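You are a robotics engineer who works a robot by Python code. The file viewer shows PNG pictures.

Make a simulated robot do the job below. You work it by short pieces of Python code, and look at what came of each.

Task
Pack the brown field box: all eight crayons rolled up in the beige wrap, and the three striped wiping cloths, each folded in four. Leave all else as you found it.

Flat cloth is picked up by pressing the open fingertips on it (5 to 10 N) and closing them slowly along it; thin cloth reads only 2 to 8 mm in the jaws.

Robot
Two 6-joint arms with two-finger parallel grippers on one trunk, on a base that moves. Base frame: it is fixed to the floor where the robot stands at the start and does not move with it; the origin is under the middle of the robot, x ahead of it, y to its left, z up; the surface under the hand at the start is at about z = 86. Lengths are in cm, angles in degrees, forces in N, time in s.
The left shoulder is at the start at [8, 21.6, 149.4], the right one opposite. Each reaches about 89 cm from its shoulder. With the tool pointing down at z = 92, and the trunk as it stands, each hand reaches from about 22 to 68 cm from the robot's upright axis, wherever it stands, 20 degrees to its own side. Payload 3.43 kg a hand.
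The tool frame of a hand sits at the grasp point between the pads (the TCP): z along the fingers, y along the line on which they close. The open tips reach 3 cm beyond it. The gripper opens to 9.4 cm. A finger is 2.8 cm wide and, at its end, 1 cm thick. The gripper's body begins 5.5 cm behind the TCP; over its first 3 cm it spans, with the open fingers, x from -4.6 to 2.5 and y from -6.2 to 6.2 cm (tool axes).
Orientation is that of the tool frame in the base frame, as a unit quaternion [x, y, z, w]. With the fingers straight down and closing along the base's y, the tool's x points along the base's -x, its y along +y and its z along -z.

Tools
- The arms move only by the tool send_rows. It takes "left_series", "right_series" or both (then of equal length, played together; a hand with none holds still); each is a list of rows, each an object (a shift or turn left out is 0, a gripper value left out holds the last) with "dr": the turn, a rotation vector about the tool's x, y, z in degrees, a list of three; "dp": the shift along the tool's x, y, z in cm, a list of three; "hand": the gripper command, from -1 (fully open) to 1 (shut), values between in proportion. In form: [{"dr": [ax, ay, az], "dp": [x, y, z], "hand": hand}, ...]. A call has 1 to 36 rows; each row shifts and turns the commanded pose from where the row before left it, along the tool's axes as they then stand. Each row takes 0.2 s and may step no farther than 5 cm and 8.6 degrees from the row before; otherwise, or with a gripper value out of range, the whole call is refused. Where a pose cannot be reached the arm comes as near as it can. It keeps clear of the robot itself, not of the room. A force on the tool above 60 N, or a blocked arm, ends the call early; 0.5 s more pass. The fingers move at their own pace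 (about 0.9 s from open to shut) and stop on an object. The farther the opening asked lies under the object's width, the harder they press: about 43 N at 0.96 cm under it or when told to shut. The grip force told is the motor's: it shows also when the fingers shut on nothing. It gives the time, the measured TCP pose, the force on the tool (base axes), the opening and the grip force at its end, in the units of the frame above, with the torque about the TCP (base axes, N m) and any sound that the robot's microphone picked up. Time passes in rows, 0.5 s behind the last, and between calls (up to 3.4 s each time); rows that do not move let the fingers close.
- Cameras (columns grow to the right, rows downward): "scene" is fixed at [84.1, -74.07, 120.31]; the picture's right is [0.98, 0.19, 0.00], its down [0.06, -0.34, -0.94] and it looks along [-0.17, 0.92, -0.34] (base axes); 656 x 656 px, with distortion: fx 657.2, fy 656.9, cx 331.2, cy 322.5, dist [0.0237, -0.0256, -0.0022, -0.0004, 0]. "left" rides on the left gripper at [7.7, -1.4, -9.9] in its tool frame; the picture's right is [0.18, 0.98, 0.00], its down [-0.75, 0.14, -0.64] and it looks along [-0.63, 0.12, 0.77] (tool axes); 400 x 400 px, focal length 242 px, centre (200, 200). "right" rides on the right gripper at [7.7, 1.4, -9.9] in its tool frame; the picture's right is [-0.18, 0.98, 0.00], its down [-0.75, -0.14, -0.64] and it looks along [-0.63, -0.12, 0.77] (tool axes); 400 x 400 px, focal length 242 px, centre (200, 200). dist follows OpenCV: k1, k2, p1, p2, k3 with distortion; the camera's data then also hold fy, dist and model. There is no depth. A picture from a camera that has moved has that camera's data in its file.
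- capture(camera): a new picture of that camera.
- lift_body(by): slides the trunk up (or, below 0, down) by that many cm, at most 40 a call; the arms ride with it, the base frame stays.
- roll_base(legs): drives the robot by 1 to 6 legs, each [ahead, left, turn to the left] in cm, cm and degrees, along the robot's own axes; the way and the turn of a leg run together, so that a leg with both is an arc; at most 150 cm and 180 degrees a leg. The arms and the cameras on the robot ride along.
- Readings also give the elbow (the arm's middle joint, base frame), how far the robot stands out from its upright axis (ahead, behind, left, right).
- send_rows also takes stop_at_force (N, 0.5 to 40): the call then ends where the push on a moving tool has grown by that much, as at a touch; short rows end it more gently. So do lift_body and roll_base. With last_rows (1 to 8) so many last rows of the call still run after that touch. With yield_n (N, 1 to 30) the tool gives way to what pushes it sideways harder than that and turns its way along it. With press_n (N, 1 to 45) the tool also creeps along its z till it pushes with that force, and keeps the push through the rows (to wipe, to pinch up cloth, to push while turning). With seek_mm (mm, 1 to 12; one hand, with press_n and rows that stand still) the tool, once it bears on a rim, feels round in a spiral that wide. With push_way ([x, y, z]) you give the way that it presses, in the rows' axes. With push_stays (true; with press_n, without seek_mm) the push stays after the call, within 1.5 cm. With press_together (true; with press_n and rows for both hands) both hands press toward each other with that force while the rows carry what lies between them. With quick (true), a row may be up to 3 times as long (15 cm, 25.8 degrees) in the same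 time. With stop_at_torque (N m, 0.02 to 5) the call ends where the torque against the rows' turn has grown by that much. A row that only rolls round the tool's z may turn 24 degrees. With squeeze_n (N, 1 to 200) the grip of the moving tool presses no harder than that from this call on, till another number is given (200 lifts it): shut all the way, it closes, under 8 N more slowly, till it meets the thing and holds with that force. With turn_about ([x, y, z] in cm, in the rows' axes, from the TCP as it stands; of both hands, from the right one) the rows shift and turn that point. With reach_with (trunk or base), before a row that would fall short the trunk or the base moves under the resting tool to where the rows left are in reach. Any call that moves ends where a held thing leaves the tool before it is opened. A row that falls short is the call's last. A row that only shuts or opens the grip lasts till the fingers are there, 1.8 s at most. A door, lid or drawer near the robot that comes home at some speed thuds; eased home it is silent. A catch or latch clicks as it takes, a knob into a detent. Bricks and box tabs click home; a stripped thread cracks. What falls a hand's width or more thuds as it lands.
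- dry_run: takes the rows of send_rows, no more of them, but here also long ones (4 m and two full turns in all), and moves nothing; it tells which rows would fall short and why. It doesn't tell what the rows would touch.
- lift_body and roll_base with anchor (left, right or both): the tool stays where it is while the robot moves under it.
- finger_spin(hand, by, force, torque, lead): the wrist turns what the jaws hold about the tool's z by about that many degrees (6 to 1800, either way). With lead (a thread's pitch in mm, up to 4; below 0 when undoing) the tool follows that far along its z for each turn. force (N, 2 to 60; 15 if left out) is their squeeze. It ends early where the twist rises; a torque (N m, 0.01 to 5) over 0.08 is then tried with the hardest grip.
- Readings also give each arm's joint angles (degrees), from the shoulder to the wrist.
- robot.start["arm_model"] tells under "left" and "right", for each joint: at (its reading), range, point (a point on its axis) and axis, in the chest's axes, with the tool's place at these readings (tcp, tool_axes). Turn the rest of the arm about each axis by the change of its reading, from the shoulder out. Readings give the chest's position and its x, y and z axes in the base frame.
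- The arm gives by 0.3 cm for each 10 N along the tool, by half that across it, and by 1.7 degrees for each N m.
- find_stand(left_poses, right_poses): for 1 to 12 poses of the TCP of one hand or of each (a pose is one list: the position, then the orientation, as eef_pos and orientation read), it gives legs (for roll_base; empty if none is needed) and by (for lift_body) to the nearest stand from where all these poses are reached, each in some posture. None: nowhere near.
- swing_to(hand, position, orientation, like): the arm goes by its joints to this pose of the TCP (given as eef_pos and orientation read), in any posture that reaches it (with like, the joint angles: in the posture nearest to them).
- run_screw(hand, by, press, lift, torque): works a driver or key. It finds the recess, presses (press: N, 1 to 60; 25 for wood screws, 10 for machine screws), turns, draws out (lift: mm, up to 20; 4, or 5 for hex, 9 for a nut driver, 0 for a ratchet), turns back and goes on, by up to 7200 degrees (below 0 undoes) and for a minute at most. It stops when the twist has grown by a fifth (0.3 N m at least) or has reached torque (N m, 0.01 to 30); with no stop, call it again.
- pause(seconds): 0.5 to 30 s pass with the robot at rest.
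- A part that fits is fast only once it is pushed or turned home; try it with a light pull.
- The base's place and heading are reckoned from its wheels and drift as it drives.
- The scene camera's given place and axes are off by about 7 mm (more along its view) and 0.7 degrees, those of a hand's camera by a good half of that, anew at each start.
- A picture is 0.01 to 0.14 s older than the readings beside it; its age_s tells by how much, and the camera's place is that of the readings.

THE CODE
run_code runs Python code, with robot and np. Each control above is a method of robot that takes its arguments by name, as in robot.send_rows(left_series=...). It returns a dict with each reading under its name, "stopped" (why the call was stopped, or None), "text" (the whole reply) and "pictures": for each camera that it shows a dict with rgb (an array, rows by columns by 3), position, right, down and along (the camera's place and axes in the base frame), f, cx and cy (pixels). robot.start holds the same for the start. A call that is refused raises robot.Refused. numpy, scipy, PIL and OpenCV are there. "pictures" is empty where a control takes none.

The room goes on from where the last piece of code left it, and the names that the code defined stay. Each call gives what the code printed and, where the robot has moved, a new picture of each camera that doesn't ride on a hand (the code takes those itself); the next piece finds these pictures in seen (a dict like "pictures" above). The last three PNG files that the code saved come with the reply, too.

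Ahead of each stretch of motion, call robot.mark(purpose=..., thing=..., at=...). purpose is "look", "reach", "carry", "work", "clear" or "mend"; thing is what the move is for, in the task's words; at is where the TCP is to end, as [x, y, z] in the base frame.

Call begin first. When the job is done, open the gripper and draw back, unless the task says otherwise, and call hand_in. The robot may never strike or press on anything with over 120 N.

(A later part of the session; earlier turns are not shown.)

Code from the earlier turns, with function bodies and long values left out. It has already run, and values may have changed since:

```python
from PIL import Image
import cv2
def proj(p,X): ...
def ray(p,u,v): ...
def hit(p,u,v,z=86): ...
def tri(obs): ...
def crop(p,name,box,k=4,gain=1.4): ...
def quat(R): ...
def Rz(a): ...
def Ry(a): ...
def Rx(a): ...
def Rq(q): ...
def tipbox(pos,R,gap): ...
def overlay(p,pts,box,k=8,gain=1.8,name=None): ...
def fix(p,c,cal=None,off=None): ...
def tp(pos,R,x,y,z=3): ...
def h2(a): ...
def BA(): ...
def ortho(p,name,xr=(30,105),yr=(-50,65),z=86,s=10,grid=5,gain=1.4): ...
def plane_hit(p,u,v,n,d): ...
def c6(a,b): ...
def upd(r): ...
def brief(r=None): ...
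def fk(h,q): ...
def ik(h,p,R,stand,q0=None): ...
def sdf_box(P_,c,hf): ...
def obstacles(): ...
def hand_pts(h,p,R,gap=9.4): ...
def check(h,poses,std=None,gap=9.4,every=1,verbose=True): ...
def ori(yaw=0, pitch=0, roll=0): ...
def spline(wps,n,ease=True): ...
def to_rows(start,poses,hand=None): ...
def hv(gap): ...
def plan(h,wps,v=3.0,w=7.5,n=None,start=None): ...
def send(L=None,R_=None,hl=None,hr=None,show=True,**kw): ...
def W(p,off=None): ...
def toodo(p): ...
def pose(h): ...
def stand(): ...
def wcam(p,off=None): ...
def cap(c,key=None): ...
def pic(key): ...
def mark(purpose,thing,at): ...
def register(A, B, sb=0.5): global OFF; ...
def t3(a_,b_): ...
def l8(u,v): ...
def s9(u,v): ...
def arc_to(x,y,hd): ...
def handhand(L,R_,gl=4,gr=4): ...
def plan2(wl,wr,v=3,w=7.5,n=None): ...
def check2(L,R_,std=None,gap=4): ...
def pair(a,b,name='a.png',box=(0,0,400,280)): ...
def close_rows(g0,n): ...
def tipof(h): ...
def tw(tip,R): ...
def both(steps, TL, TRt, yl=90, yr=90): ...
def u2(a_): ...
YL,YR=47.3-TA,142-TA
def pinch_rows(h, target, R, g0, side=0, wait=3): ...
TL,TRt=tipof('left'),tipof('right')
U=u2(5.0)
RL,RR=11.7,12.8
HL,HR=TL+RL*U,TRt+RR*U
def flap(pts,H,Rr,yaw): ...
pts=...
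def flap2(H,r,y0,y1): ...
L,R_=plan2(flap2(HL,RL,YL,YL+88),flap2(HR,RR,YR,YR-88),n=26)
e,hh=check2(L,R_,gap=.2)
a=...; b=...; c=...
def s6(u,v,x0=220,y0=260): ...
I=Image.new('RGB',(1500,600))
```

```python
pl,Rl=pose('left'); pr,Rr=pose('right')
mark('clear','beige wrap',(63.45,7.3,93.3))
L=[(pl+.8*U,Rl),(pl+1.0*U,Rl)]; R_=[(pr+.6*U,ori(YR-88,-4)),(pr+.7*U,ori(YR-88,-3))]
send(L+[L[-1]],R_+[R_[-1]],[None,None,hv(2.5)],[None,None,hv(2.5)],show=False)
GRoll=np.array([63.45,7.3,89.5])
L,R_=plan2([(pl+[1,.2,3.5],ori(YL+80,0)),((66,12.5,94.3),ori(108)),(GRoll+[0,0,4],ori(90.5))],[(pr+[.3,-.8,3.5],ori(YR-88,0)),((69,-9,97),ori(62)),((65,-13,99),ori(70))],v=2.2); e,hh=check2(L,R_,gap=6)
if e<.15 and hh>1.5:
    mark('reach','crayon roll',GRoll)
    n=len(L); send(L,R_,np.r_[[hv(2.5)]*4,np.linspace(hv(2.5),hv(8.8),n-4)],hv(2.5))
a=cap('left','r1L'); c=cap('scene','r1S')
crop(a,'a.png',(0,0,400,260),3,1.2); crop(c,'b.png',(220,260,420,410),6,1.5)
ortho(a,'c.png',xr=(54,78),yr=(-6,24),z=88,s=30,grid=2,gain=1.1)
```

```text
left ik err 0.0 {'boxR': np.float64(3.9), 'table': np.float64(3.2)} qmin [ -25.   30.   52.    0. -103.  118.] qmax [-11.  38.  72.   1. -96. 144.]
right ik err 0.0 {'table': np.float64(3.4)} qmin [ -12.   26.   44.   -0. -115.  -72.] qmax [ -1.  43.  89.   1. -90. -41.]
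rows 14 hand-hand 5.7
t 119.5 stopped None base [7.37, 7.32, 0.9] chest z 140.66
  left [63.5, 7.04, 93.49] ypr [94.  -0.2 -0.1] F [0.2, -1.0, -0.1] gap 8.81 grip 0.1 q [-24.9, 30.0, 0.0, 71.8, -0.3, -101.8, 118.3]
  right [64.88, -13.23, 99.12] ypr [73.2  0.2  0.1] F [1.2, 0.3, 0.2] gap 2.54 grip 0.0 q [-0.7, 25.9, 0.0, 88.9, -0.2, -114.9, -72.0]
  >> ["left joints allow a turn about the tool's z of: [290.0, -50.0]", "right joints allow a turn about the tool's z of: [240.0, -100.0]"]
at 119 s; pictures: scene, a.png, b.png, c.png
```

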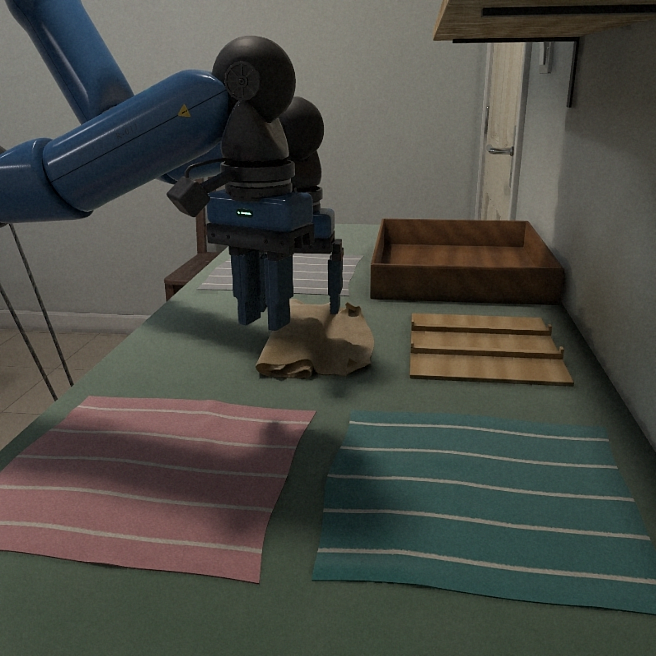

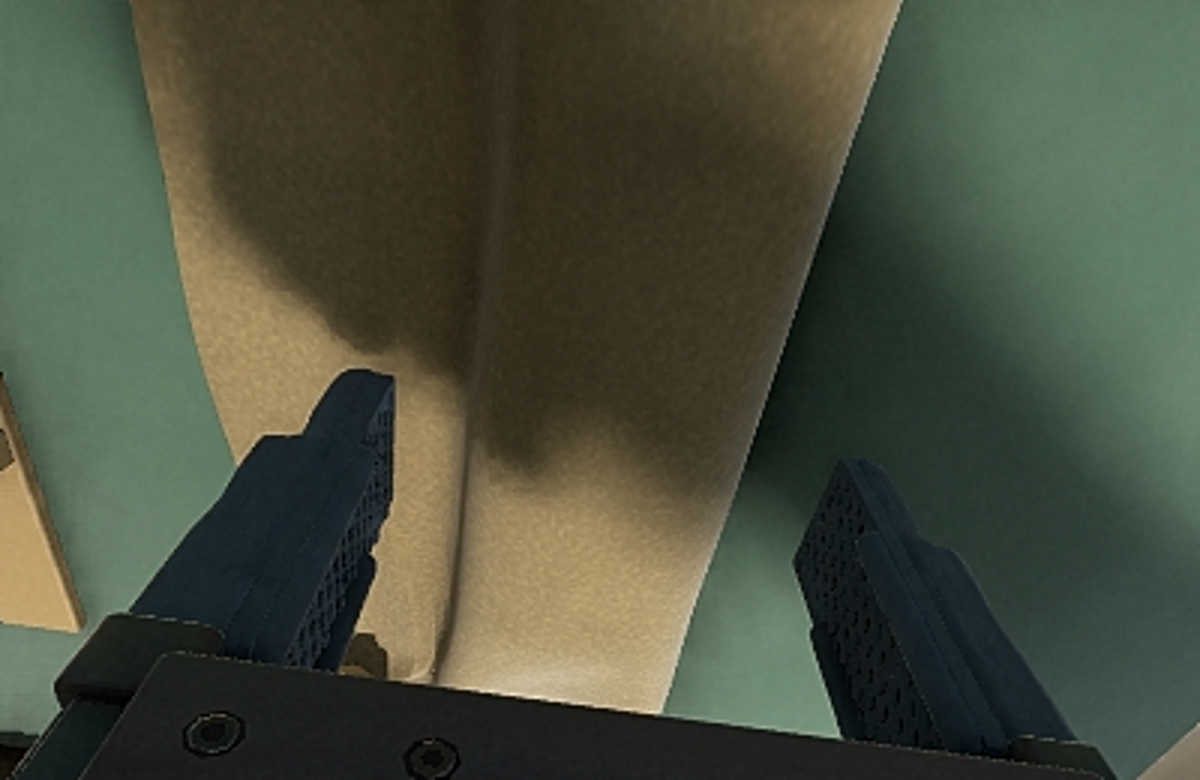

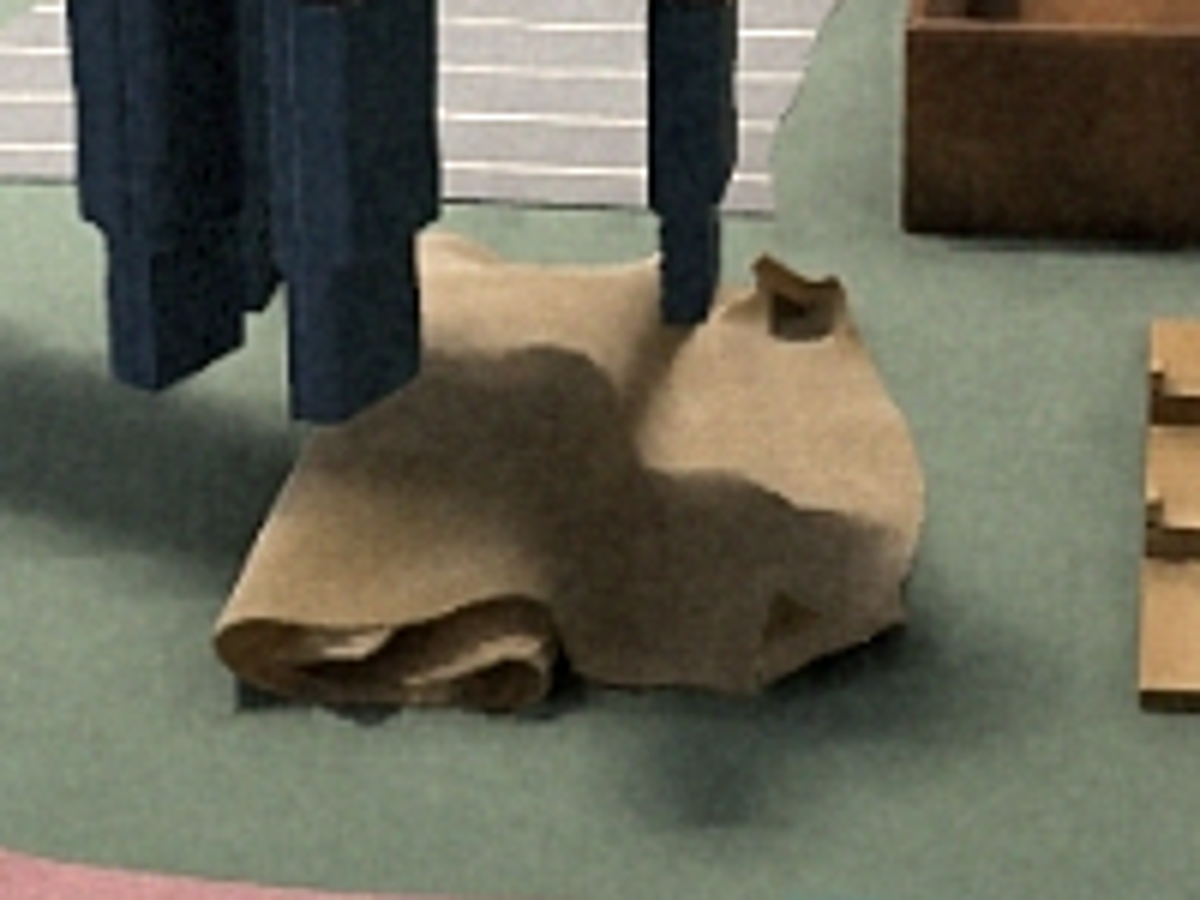

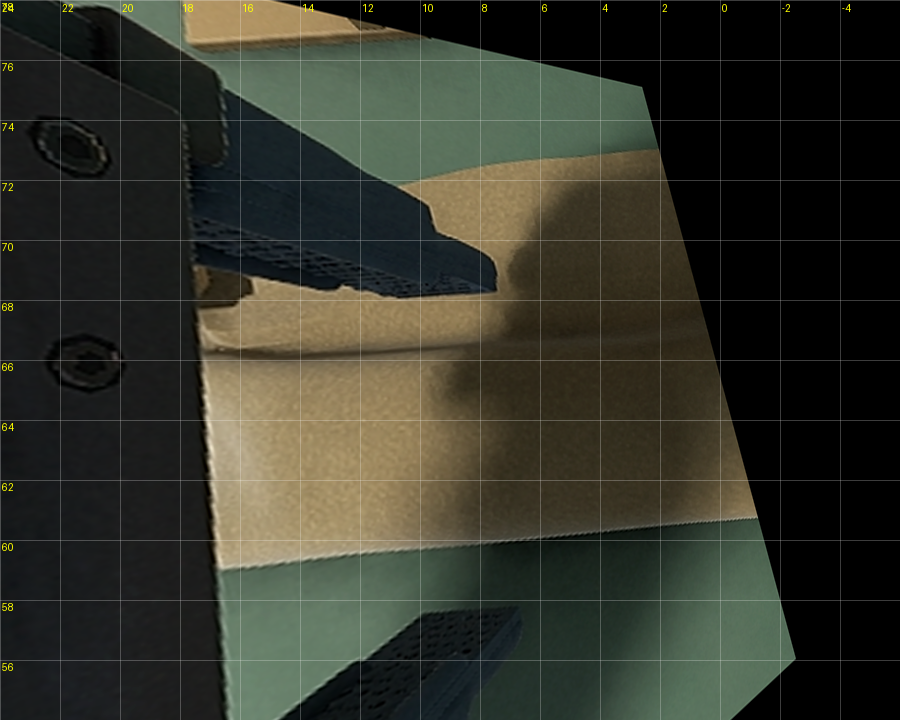

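```python
R=ori(91.5); G=np.array([63.05,7.3,89.5])
send(L=plan('left',[(G+[0.1,0,1.8],R),(G,R)],n=6),hl=hv(8.5),show=False); print(pose('left')[0])
rows=[{'dp':[.01*(-1)**i,0,0],'hand':float(hv(g_))} for i,g_ in enumerate(np.linspace(8.1,5.7,7))]+[{'hand':1}]
r=upd(robot.send_rows(left_series=rows,squeeze_n=16)); brief(r)
a=cap('left','r2L'); c=cap('scene','r2S')
crop(a,'a.png',(0,0,400,260),3,1.2); crop(c,'b.png',(220,260,420,410),6,1.5)
```

```text
[63.0532928   7.27783303 89.45      ]
t 129.3 stopped None base [7.37, 7.32, 0.9] chest z 140.66
  left [63.09, 7.02, 89.48] ypr [95.1  0.1  0.1] F [0.6, -1.4, 0.4] gap 5.06 grip 13.0 q [-24.9, 29.1, 0.0, 66.2, 0.2, -95.3, 119.5]
  right [64.88, -13.21, 99.05] ypr [73.2  0.2  0.1] F [0.6, -0.2, 0.0] gap 2.54 grip 0.1 q [-0.7, 25.8, 0.0, 88.9, -0.2, -114.9, -72.0]
  >> ["left joints allow a turn about the tool's z of: [290.0, -50.0]"]
at 129 s; pictures: scene, a.png, b.png
```

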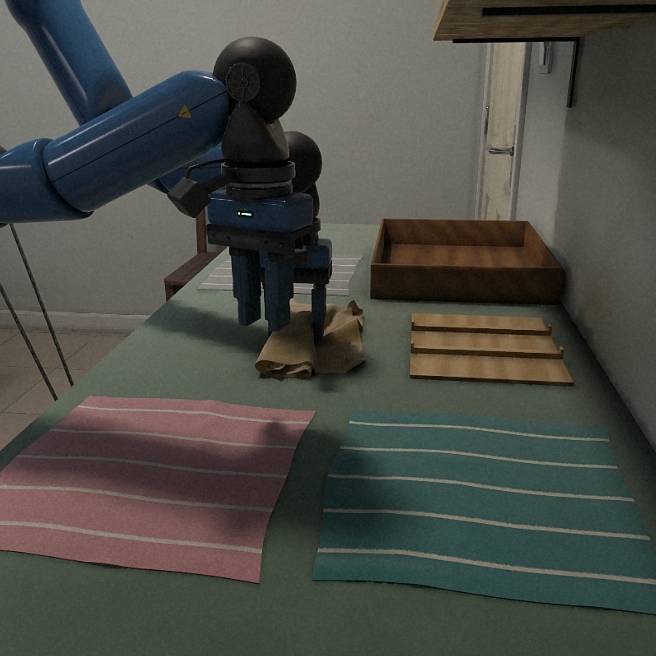

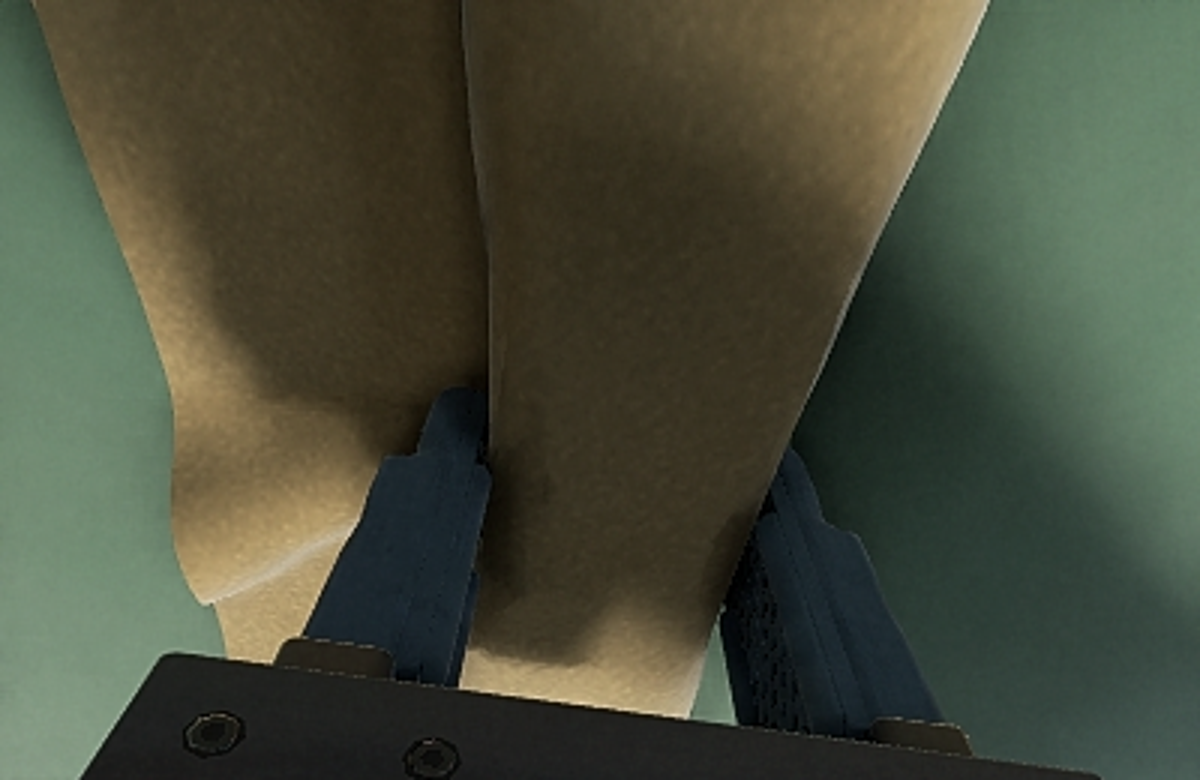

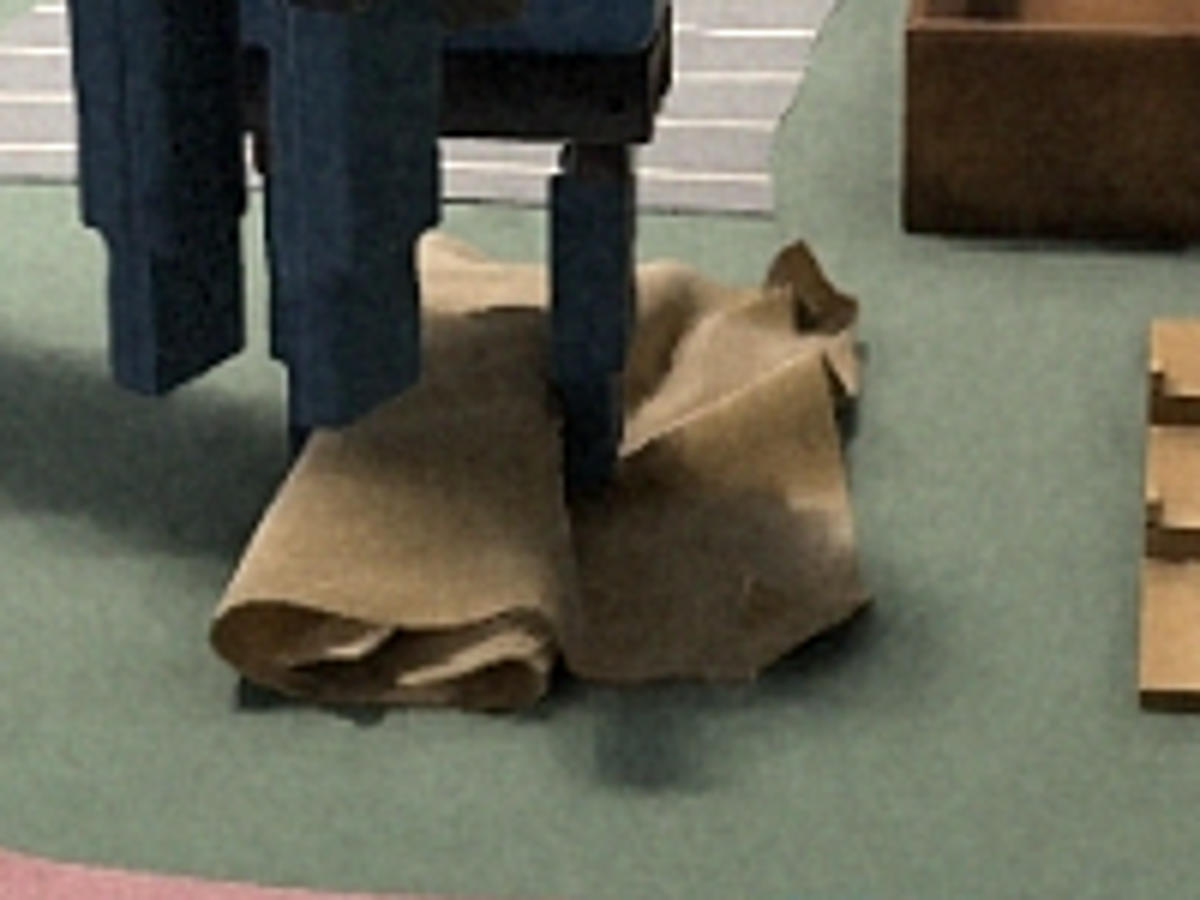

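```python
p,R=pose('left')
mark('carry','crayon roll to the field box',(78.3,42.5,89.9))
ps=plan('left',[(p+[0,.3,4],R),((63.8,11,98.5),ori(91,3)),((66,24,102.2),ori(90,7)),((70.5,38,102.7),ori(90,8)),((72.3,42.3,102.7),ori(90,8))],v=2.2); e,w_,_=check('left',ps,gap=5); print(len(ps))
if e<.2 and w_['shelf']>2:
    send(L=ps); print(pose('left')[0])
a=cap('left','r3L'); c=cap('scene','r3S')
crop(a,'a.png',(0,0,400,260),3,1.2); crop(c,'b.png',(300,150,480,310),7,1.6)
ortho(a,'c.png',xr=(60,102),yr=(20,68),z=91.7,s=20,grid=2,gain=1.1)
```

```text
left ik err 0.0 {'shelf': np.float64(3.7), 'table': np.float64(3.0)} qmin [ -25.   27.   68.   -2. -113.   80.] qmax [ 13.  38.  93.   1. -97. 120.]
27
t 133.6 stopped stopped in row 15 (left hand): the held thing left the tool; the commanded pose is now the measured one base [7.37, 7.32, 0.9] chest z 140.66
  left [65.94, 22.33, 102.07] ypr [93.1 -0.1 -6.7] F [-1.4, 0.3, 0.2] gap 3.24 grip 0.3 q [-8.4, 26.6, 0.0, 93.1, -1.5, -113.1, 100.3]
  right [64.88, -13.23, 99.04] ypr [73.2  0.2  0.1] F [0.8, -0.3, 0.0] gap 2.54 grip 0.1 q [-0.7, 25.8, 0.0, 88.9, -0.2, -114.9, -72.0]
  >> ["left joints allow a turn about the tool's z of: [270.0, -70.0]", 'heard: thud, thud', 'stopped in row 15 (left hand): the held thing left the tool; the commanded pose is now the measured one']
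[ 65.78418258  22.57401036 102.07      ]
at 134 s; pictures: scene, a.png, b.png, c.png
```

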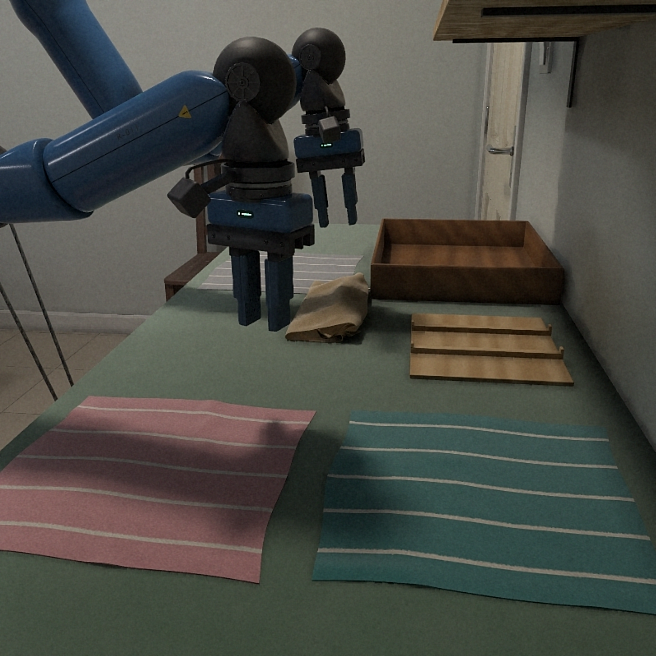

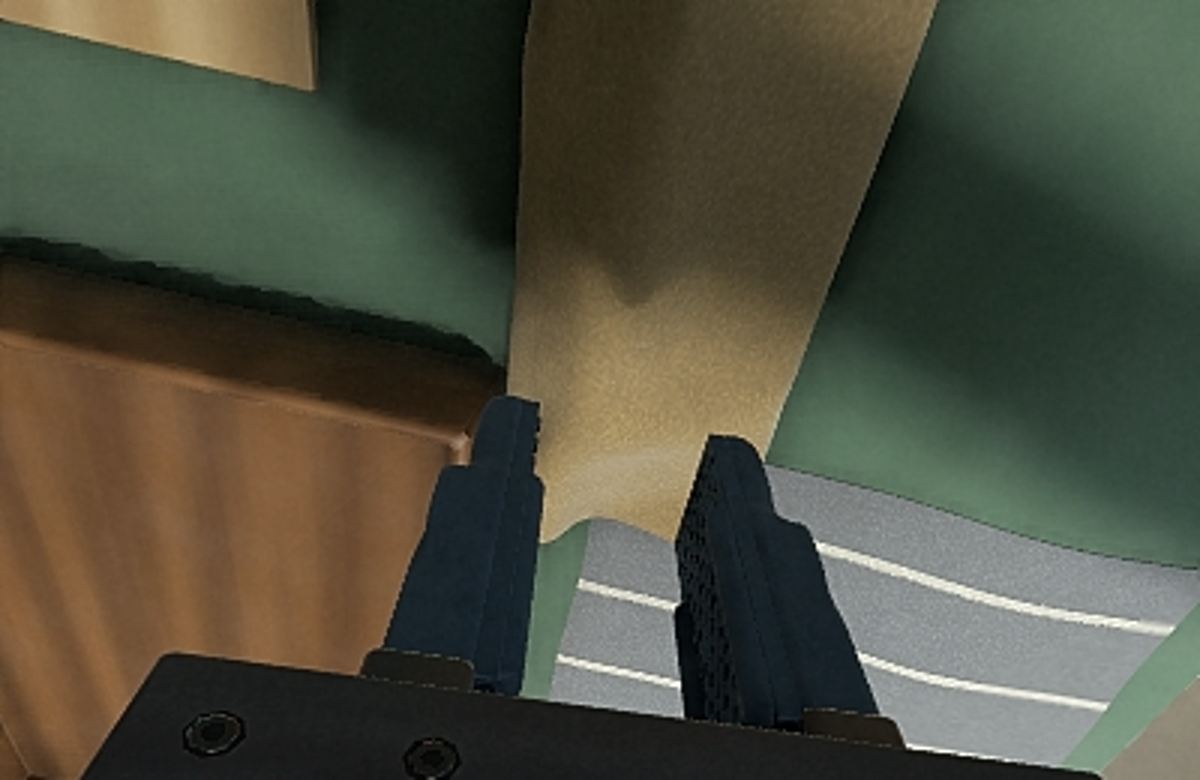

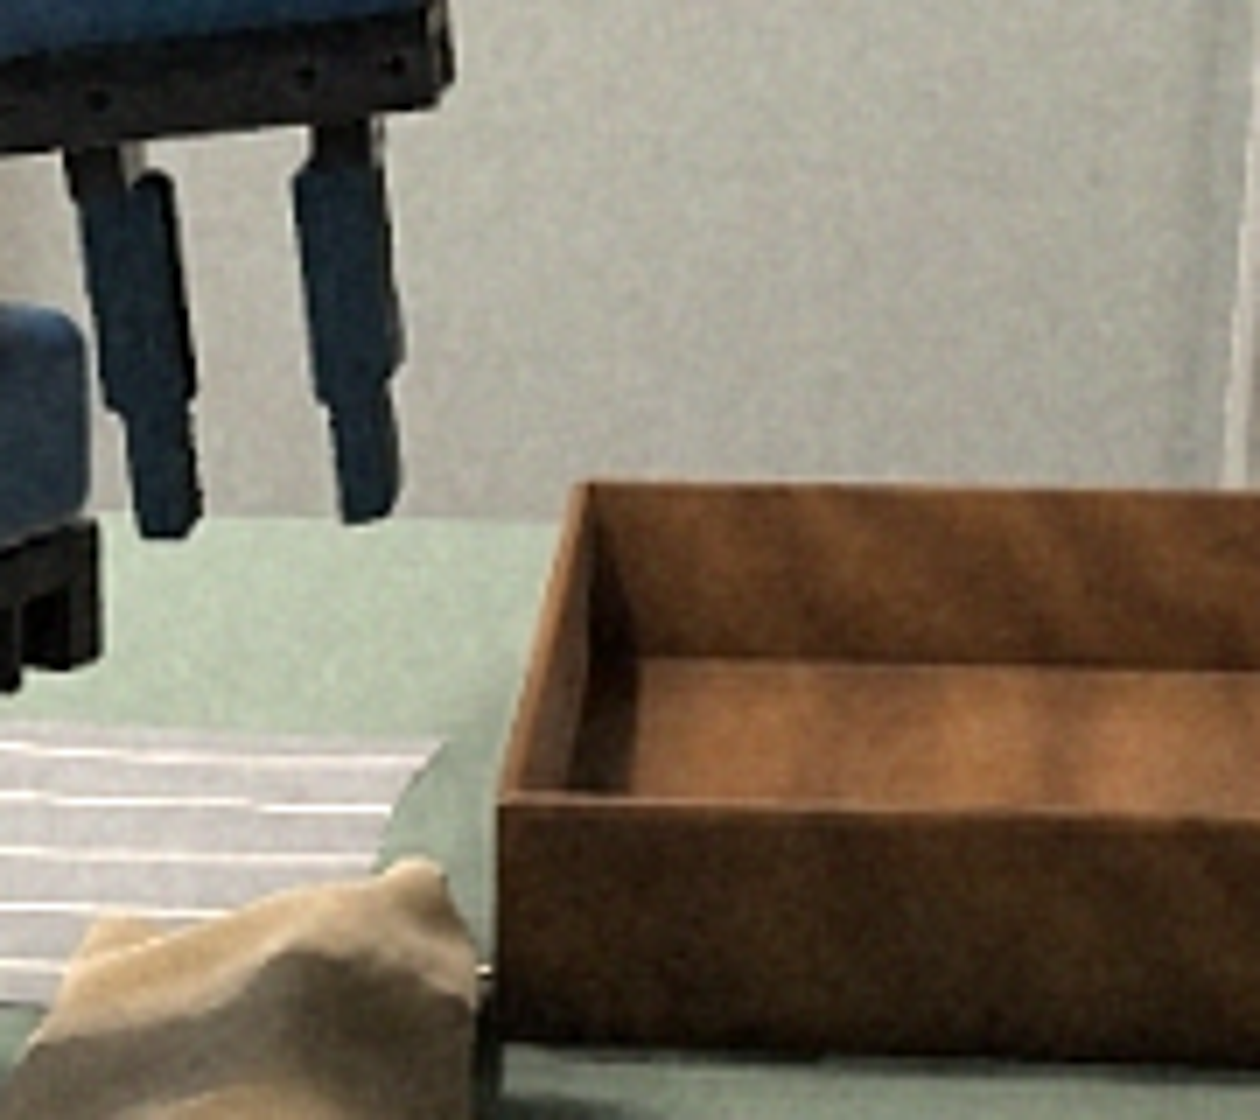

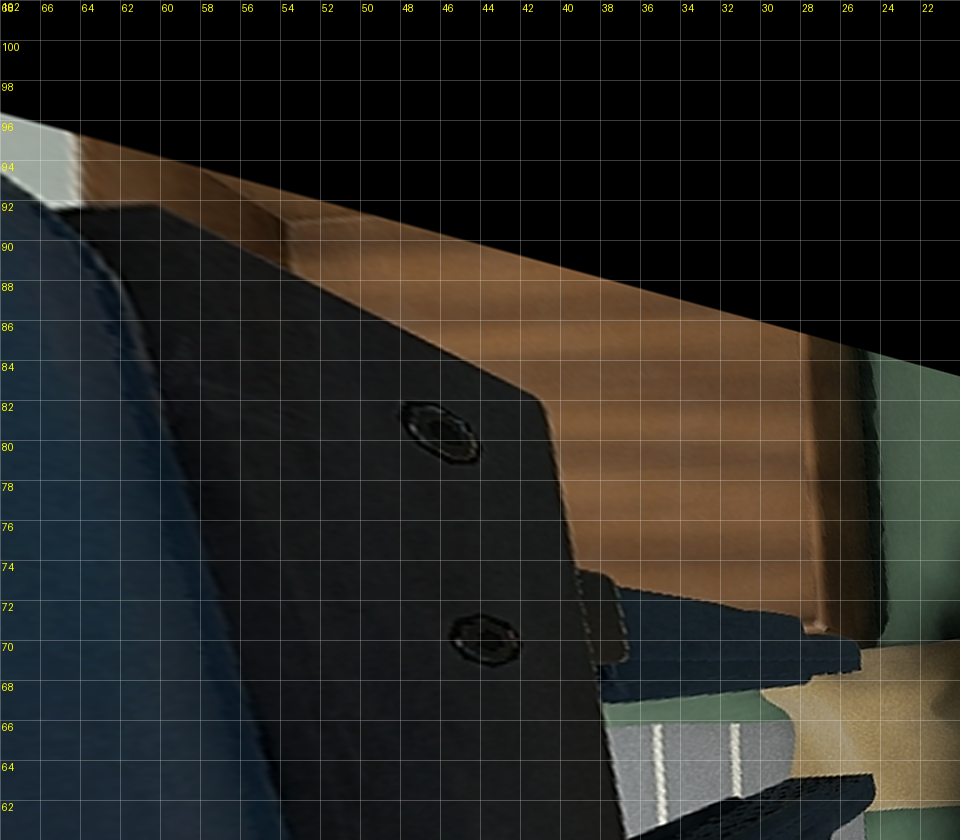

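```python
b=cap('right','r3R'); c=cap('scene','r3S'); a=cap('left','r3L')
def avg(cn,n=6):
    ps_=[cap(cn) for _ in range(n)]; q=dict(ps_[0]); q['rgb']=np.mean([x['rgb'] for x in ps_],0); return q
c=avg('scene')
crop(c,'b.png',(270,260,390,360),11,1.9); crop(b,'a.png',(0,0,400,280),3,1.4)
ortho(a,'c.png',xr=(54,78),yr=(4,40),z=87.5,s=30,grid=2,gain=1.3)
```

```text
at 135 s; pictures: b.png, a.png, c.png
```

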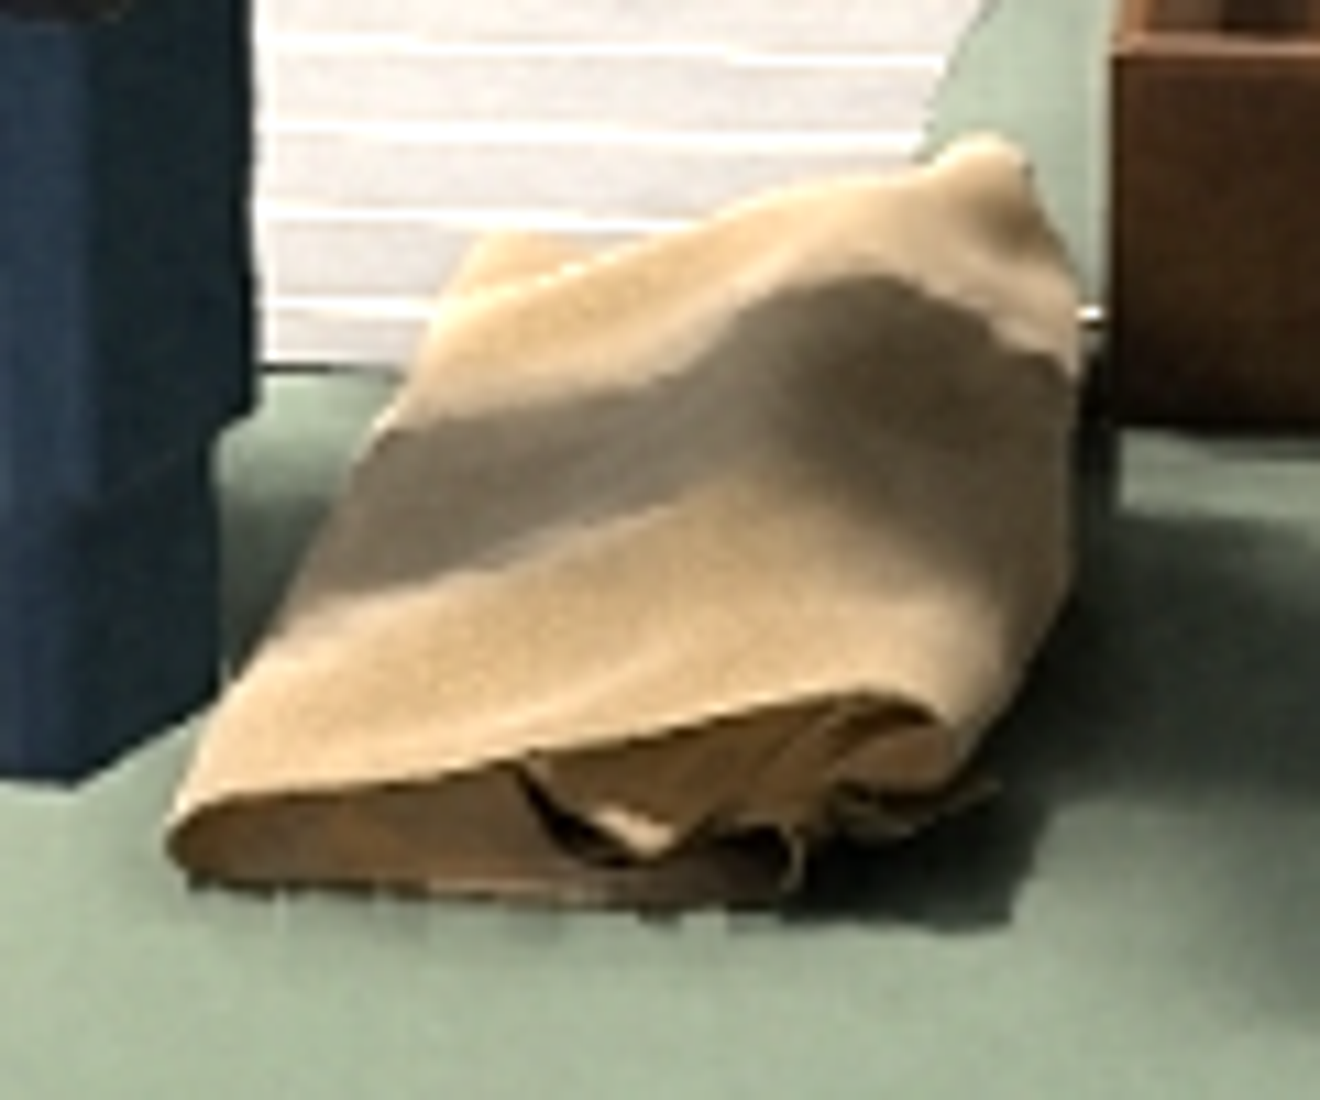

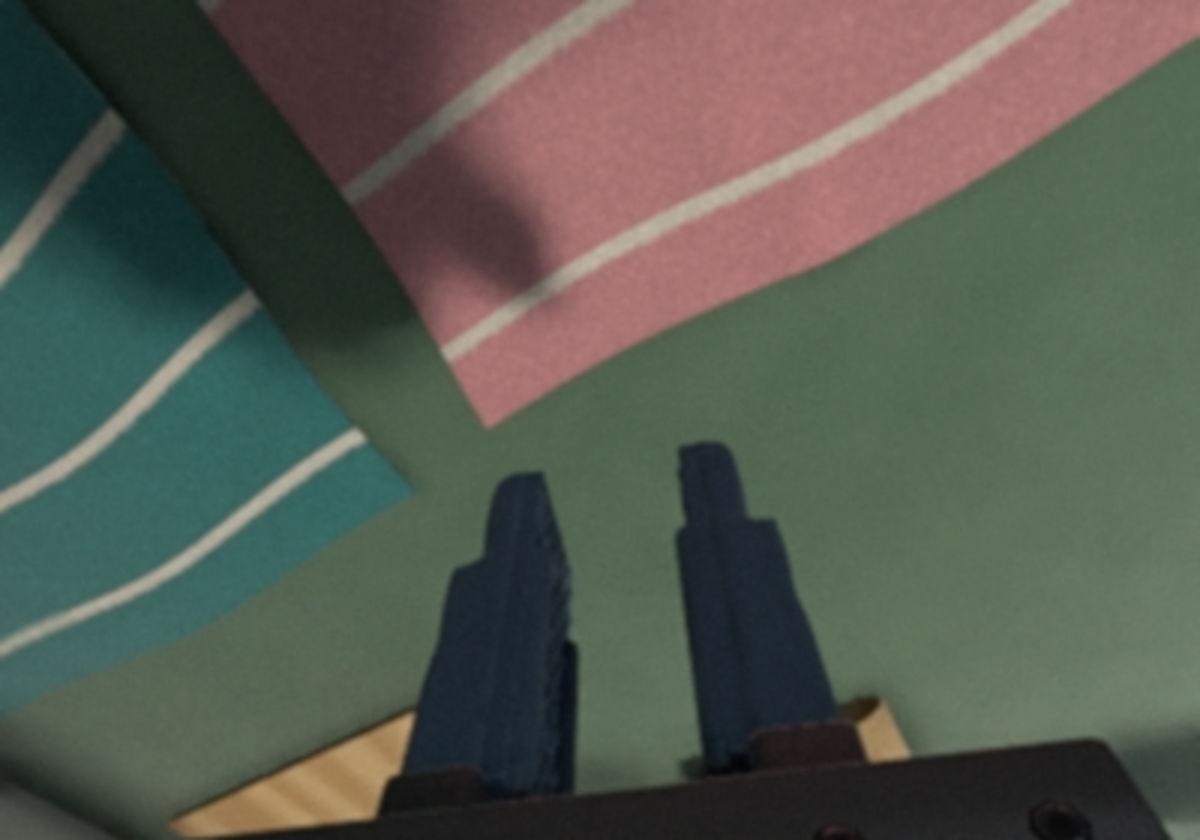

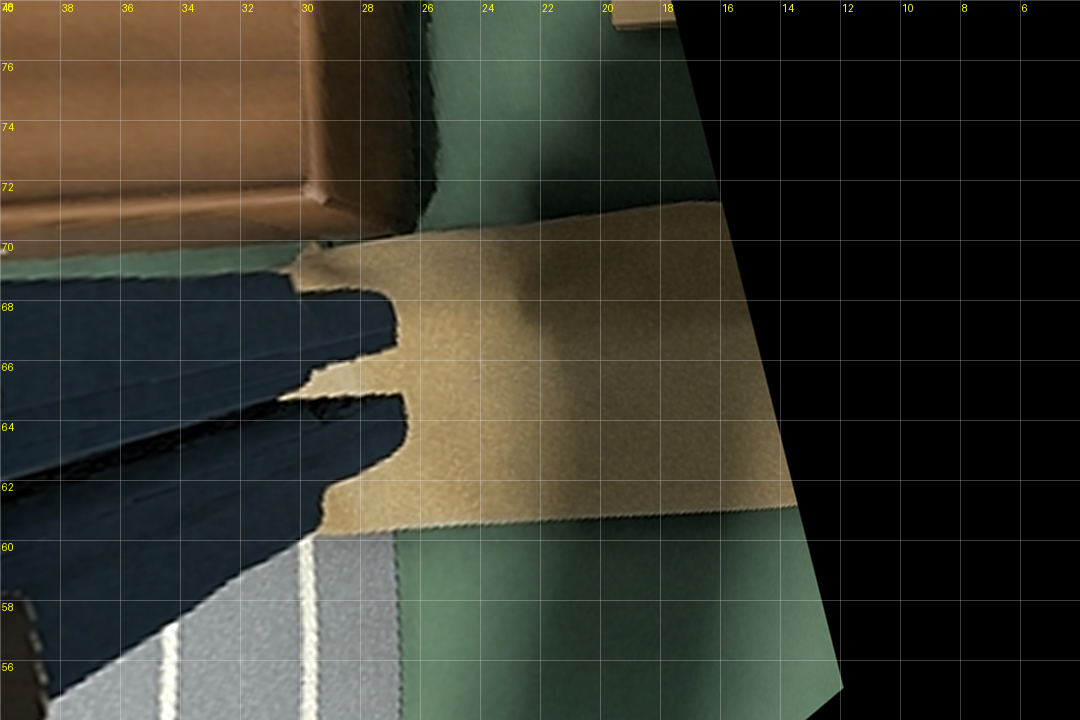

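```python
def s11(u,v): return (270+u/11,260+v/11)
for q,z in [((170,845),86.8),((200,880),86.1),((790,895),86.1),((1000,785),86.4),((905,835),86.3),((830,797),86.6),((870,692),88.3),((950,760),87.3),((1095,314),86.4),((1075,560),87.2),((490,232),87.5),((990,135),89)]: print(q,hit(c,*s11(*q),z).round(1))
mark('look','crayon roll',(70,14.5,96.5))
ps=plan('left',[((70,14.5,96.5),ori(148,0))],v=3); e,w_,_=check('left',ps,gap=3); print(len(ps),handhand(ps,[pose('right')]*len(ps)))
send(L=ps,hl=hv(4))
a=cap('left','m1L'); crop(a,'a.png',(0,0,400,280),3,1.5)
ortho(a,'c.png',xr=(54,78),yr=(2,38),z=86.3,s=30,grid=2,gain=1.6)
```

```text
(170, 845) [61.7  6.2 86.8]
(200, 880) [61.9  6.8 86.1]
(790, 895) [69.3  7.7 86.1]
(1000, 785) [71.4 11.1 86.4]
(905, 835) [70.4  9.4 86.3]
(830, 797) [69.4  9.8 86.6]
(870, 692) [70.   9.1 88.3]
(950, 760) [71.   9.5 87.3]
(1095, 314) [69.9 31.  86.4]
(1075, 560) [71.4 17.5 87.2]
(490, 232) [60.6 30.  87.5]
(990, 135) [68.1 31.5 89. ]
left ik err 0.0 {} qmin [ -15.   27.   64.   -2. -112.  104.] qmax [  -9.   38.   92.    0. -101.  166.]
10 16.6
t 137.8 stopped None base [7.37, 7.32, 0.9] chest z 140.66
  left [70.11, 14.25, 96.54] ypr [ 1.514e+02 -1.000e-01 -2.000e-01] F [-2.5, -1.7, -0.1] gap 4.01 grip 0.1 q [-15.5, 37.8, 0.0, 63.8, -0.3, -101.6, 166.3]
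  right [64.88, -13.2, 99.05] ypr [73.2  0.2  0.1] F [0.9, -0.3, 0.0] gap 2.54 grip 0.1 q [-0.7, 25.8, 0.0, 88.9, -0.2, -114.9, -72.0]
  >> ["left joints allow a turn about the tool's z of: [330.0, 0.0]"]
at 138 s; pictures: scene, a.png, c.png
```

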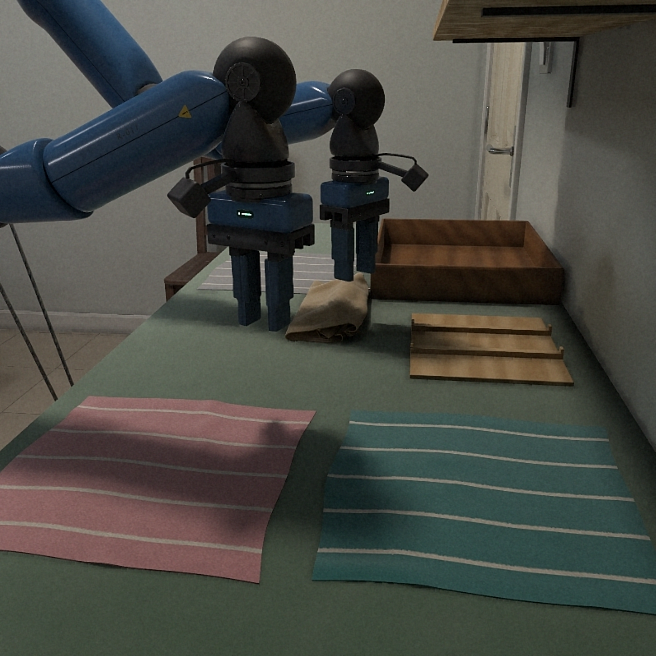

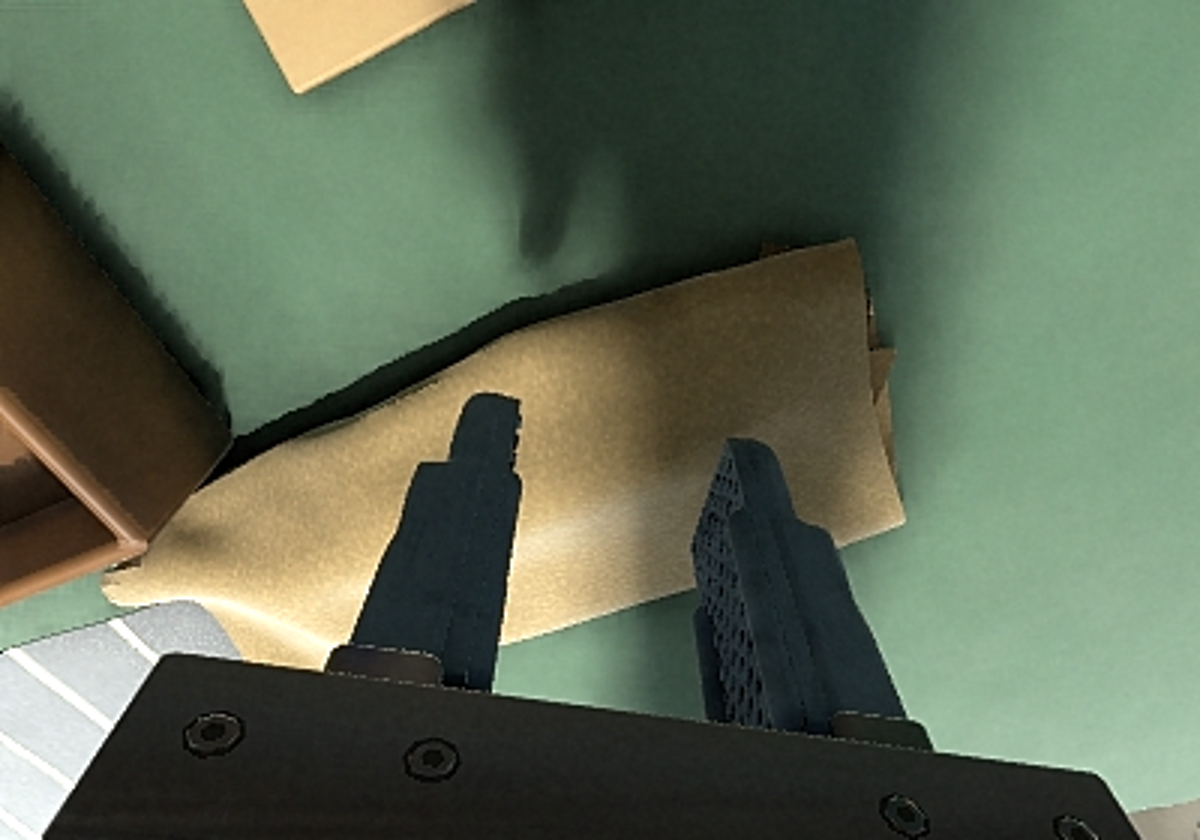

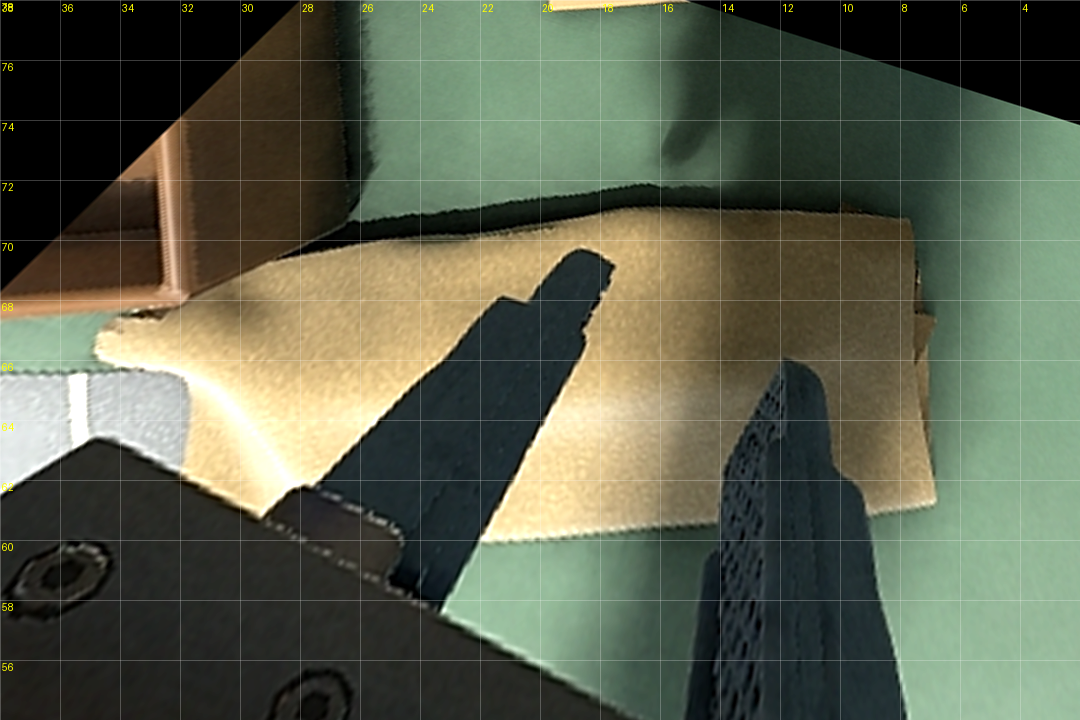

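```python
from scipy.ndimage import gaussian_filter, uniform_filter
def gray_ortho(p,xr,yr,z,s):
    xs=xr[1]-(np.arange(int((xr[1]-xr[0])*s))+.5)/s; ys=yr[1]-(np.arange(int((yr[1]-yr[0])*s))+.5)/s
    Y,X=np.meshgrid(ys,xs); uv=(proj(p,np.stack([X,Y,np.full_like(X,z)],-1))-.5).astype(np.float32)
    rgb=p['rgb'].astype(np.float32); g_=np.log(rgb.mean(-1)+8); g_=gaussian_filter(g_,.5)-gaussian_filter(g_,2.0); g_=np.clip(g_,-.05,.05)
    return cv2.remap(g_,uv[...,0],uv[...,1],cv2.INTER_CUBIC)
def sweep(p1,p2,xr,yr,zs,s=12,w=7):
    sc=[]
    for z in zs:
        A=gray_ortho(p1,xr,yr,z,s); B=gray_ortho(p2,xr,yr,z,s)
        sc.append(gaussian_filter(A*B,w)/np.sqrt(gaussian_filter(A*A,w)*gaussian_filter(B*B,w)+1e-9))
    return np.array(sc)
a1=pic('r3L'); a2=avg('left',8); zs=np.arange(85.5,91.5,.06)
sc=sweep(a1,a2,(58,74),(12,32),zs)
Z=zs[sc.argmax(0)]; Q=sc.max(0)
np.set_printoptions(linewidth=200,suppress=True)
print('x   '+' '.join(f'{y:9d}' for y in range(29,13,-2)))
for x in np.arange(72,59.5,-1):
    print(f'{x:4.0f}',' '.join(f'{Z[int((74-x)*12),int((32-y)*12)]:5.1f}({Q[int((74-x)*12),int((32-y)*12)]*10:1.0f})'.rjust(9) for y in range(29,13,-2)))
c=avg('scene'); crop(c,'b.png',(270,260,390,360),11,2.2)
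```

```text
x          29        27        25        23        21        19        17        15
  72   91.0(1)   91.4(5)   86.3(4)   86.4(1)   86.4(2)   87.5(3)   87.2(3)   87.2(1)
  71   91.4(0)   91.4(4)   86.3(4)   87.2(4)   87.6(5)   87.5(5)   87.2(5)   87.2(1)
  70   90.6(2)   87.8(6)   87.3(6)   87.2(4)   87.7(4)   87.8(2)   87.2(1)   86.2(1)
  69   91.1(3)   87.8(4)   87.3(3)   91.3(1)   86.5(1)   89.2(1)   85.5(1)   88.0(1)
  68   91.0(3)   87.8(2)   86.7(1)   90.4(2)   86.5(1)   89.2(1)   85.5(1)   88.0(1)
  67   89.5(2)   87.8(2)   87.2(1)   90.5(1)   88.4(1)   86.6(1)   85.5(1)   88.0(1)
  66   87.5(2)   90.7(2)   91.4(2)   90.8(1)   86.8(1)   88.4(1)   86.2(2)   86.0(1)
  65   87.8(3)   90.7(2)   91.4(2)   89.1(0)   86.8(1)   88.4(1)   88.3(1)   87.1(1)
  64   90.8(2)   86.7(2)   87.6(2)   86.0(1)   89.4(1)   90.7(1)   86.6(1)   90.4(1)
  63   91.4(3)   86.6(4)   87.9(1)   85.6(2)   85.7(1)   86.3(1)   88.7(1)   86.9(1)
  62   86.2(3)   86.6(3)   91.0(2)   86.8(1)   90.4(2)   87.1(2)   86.8(2)   86.7(2)
  61   91.0(3)   89.3(3)   88.0(2)   88.2(3)   87.1(4)   86.9(7)   86.8(7)   86.7(6)
  60   90.9(2)   91.3(2)   91.4(3)   88.3(2)   87.0(5)   87.0(7)   86.8(6)   86.8(4)
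at 138 s; pictures: b.png
```

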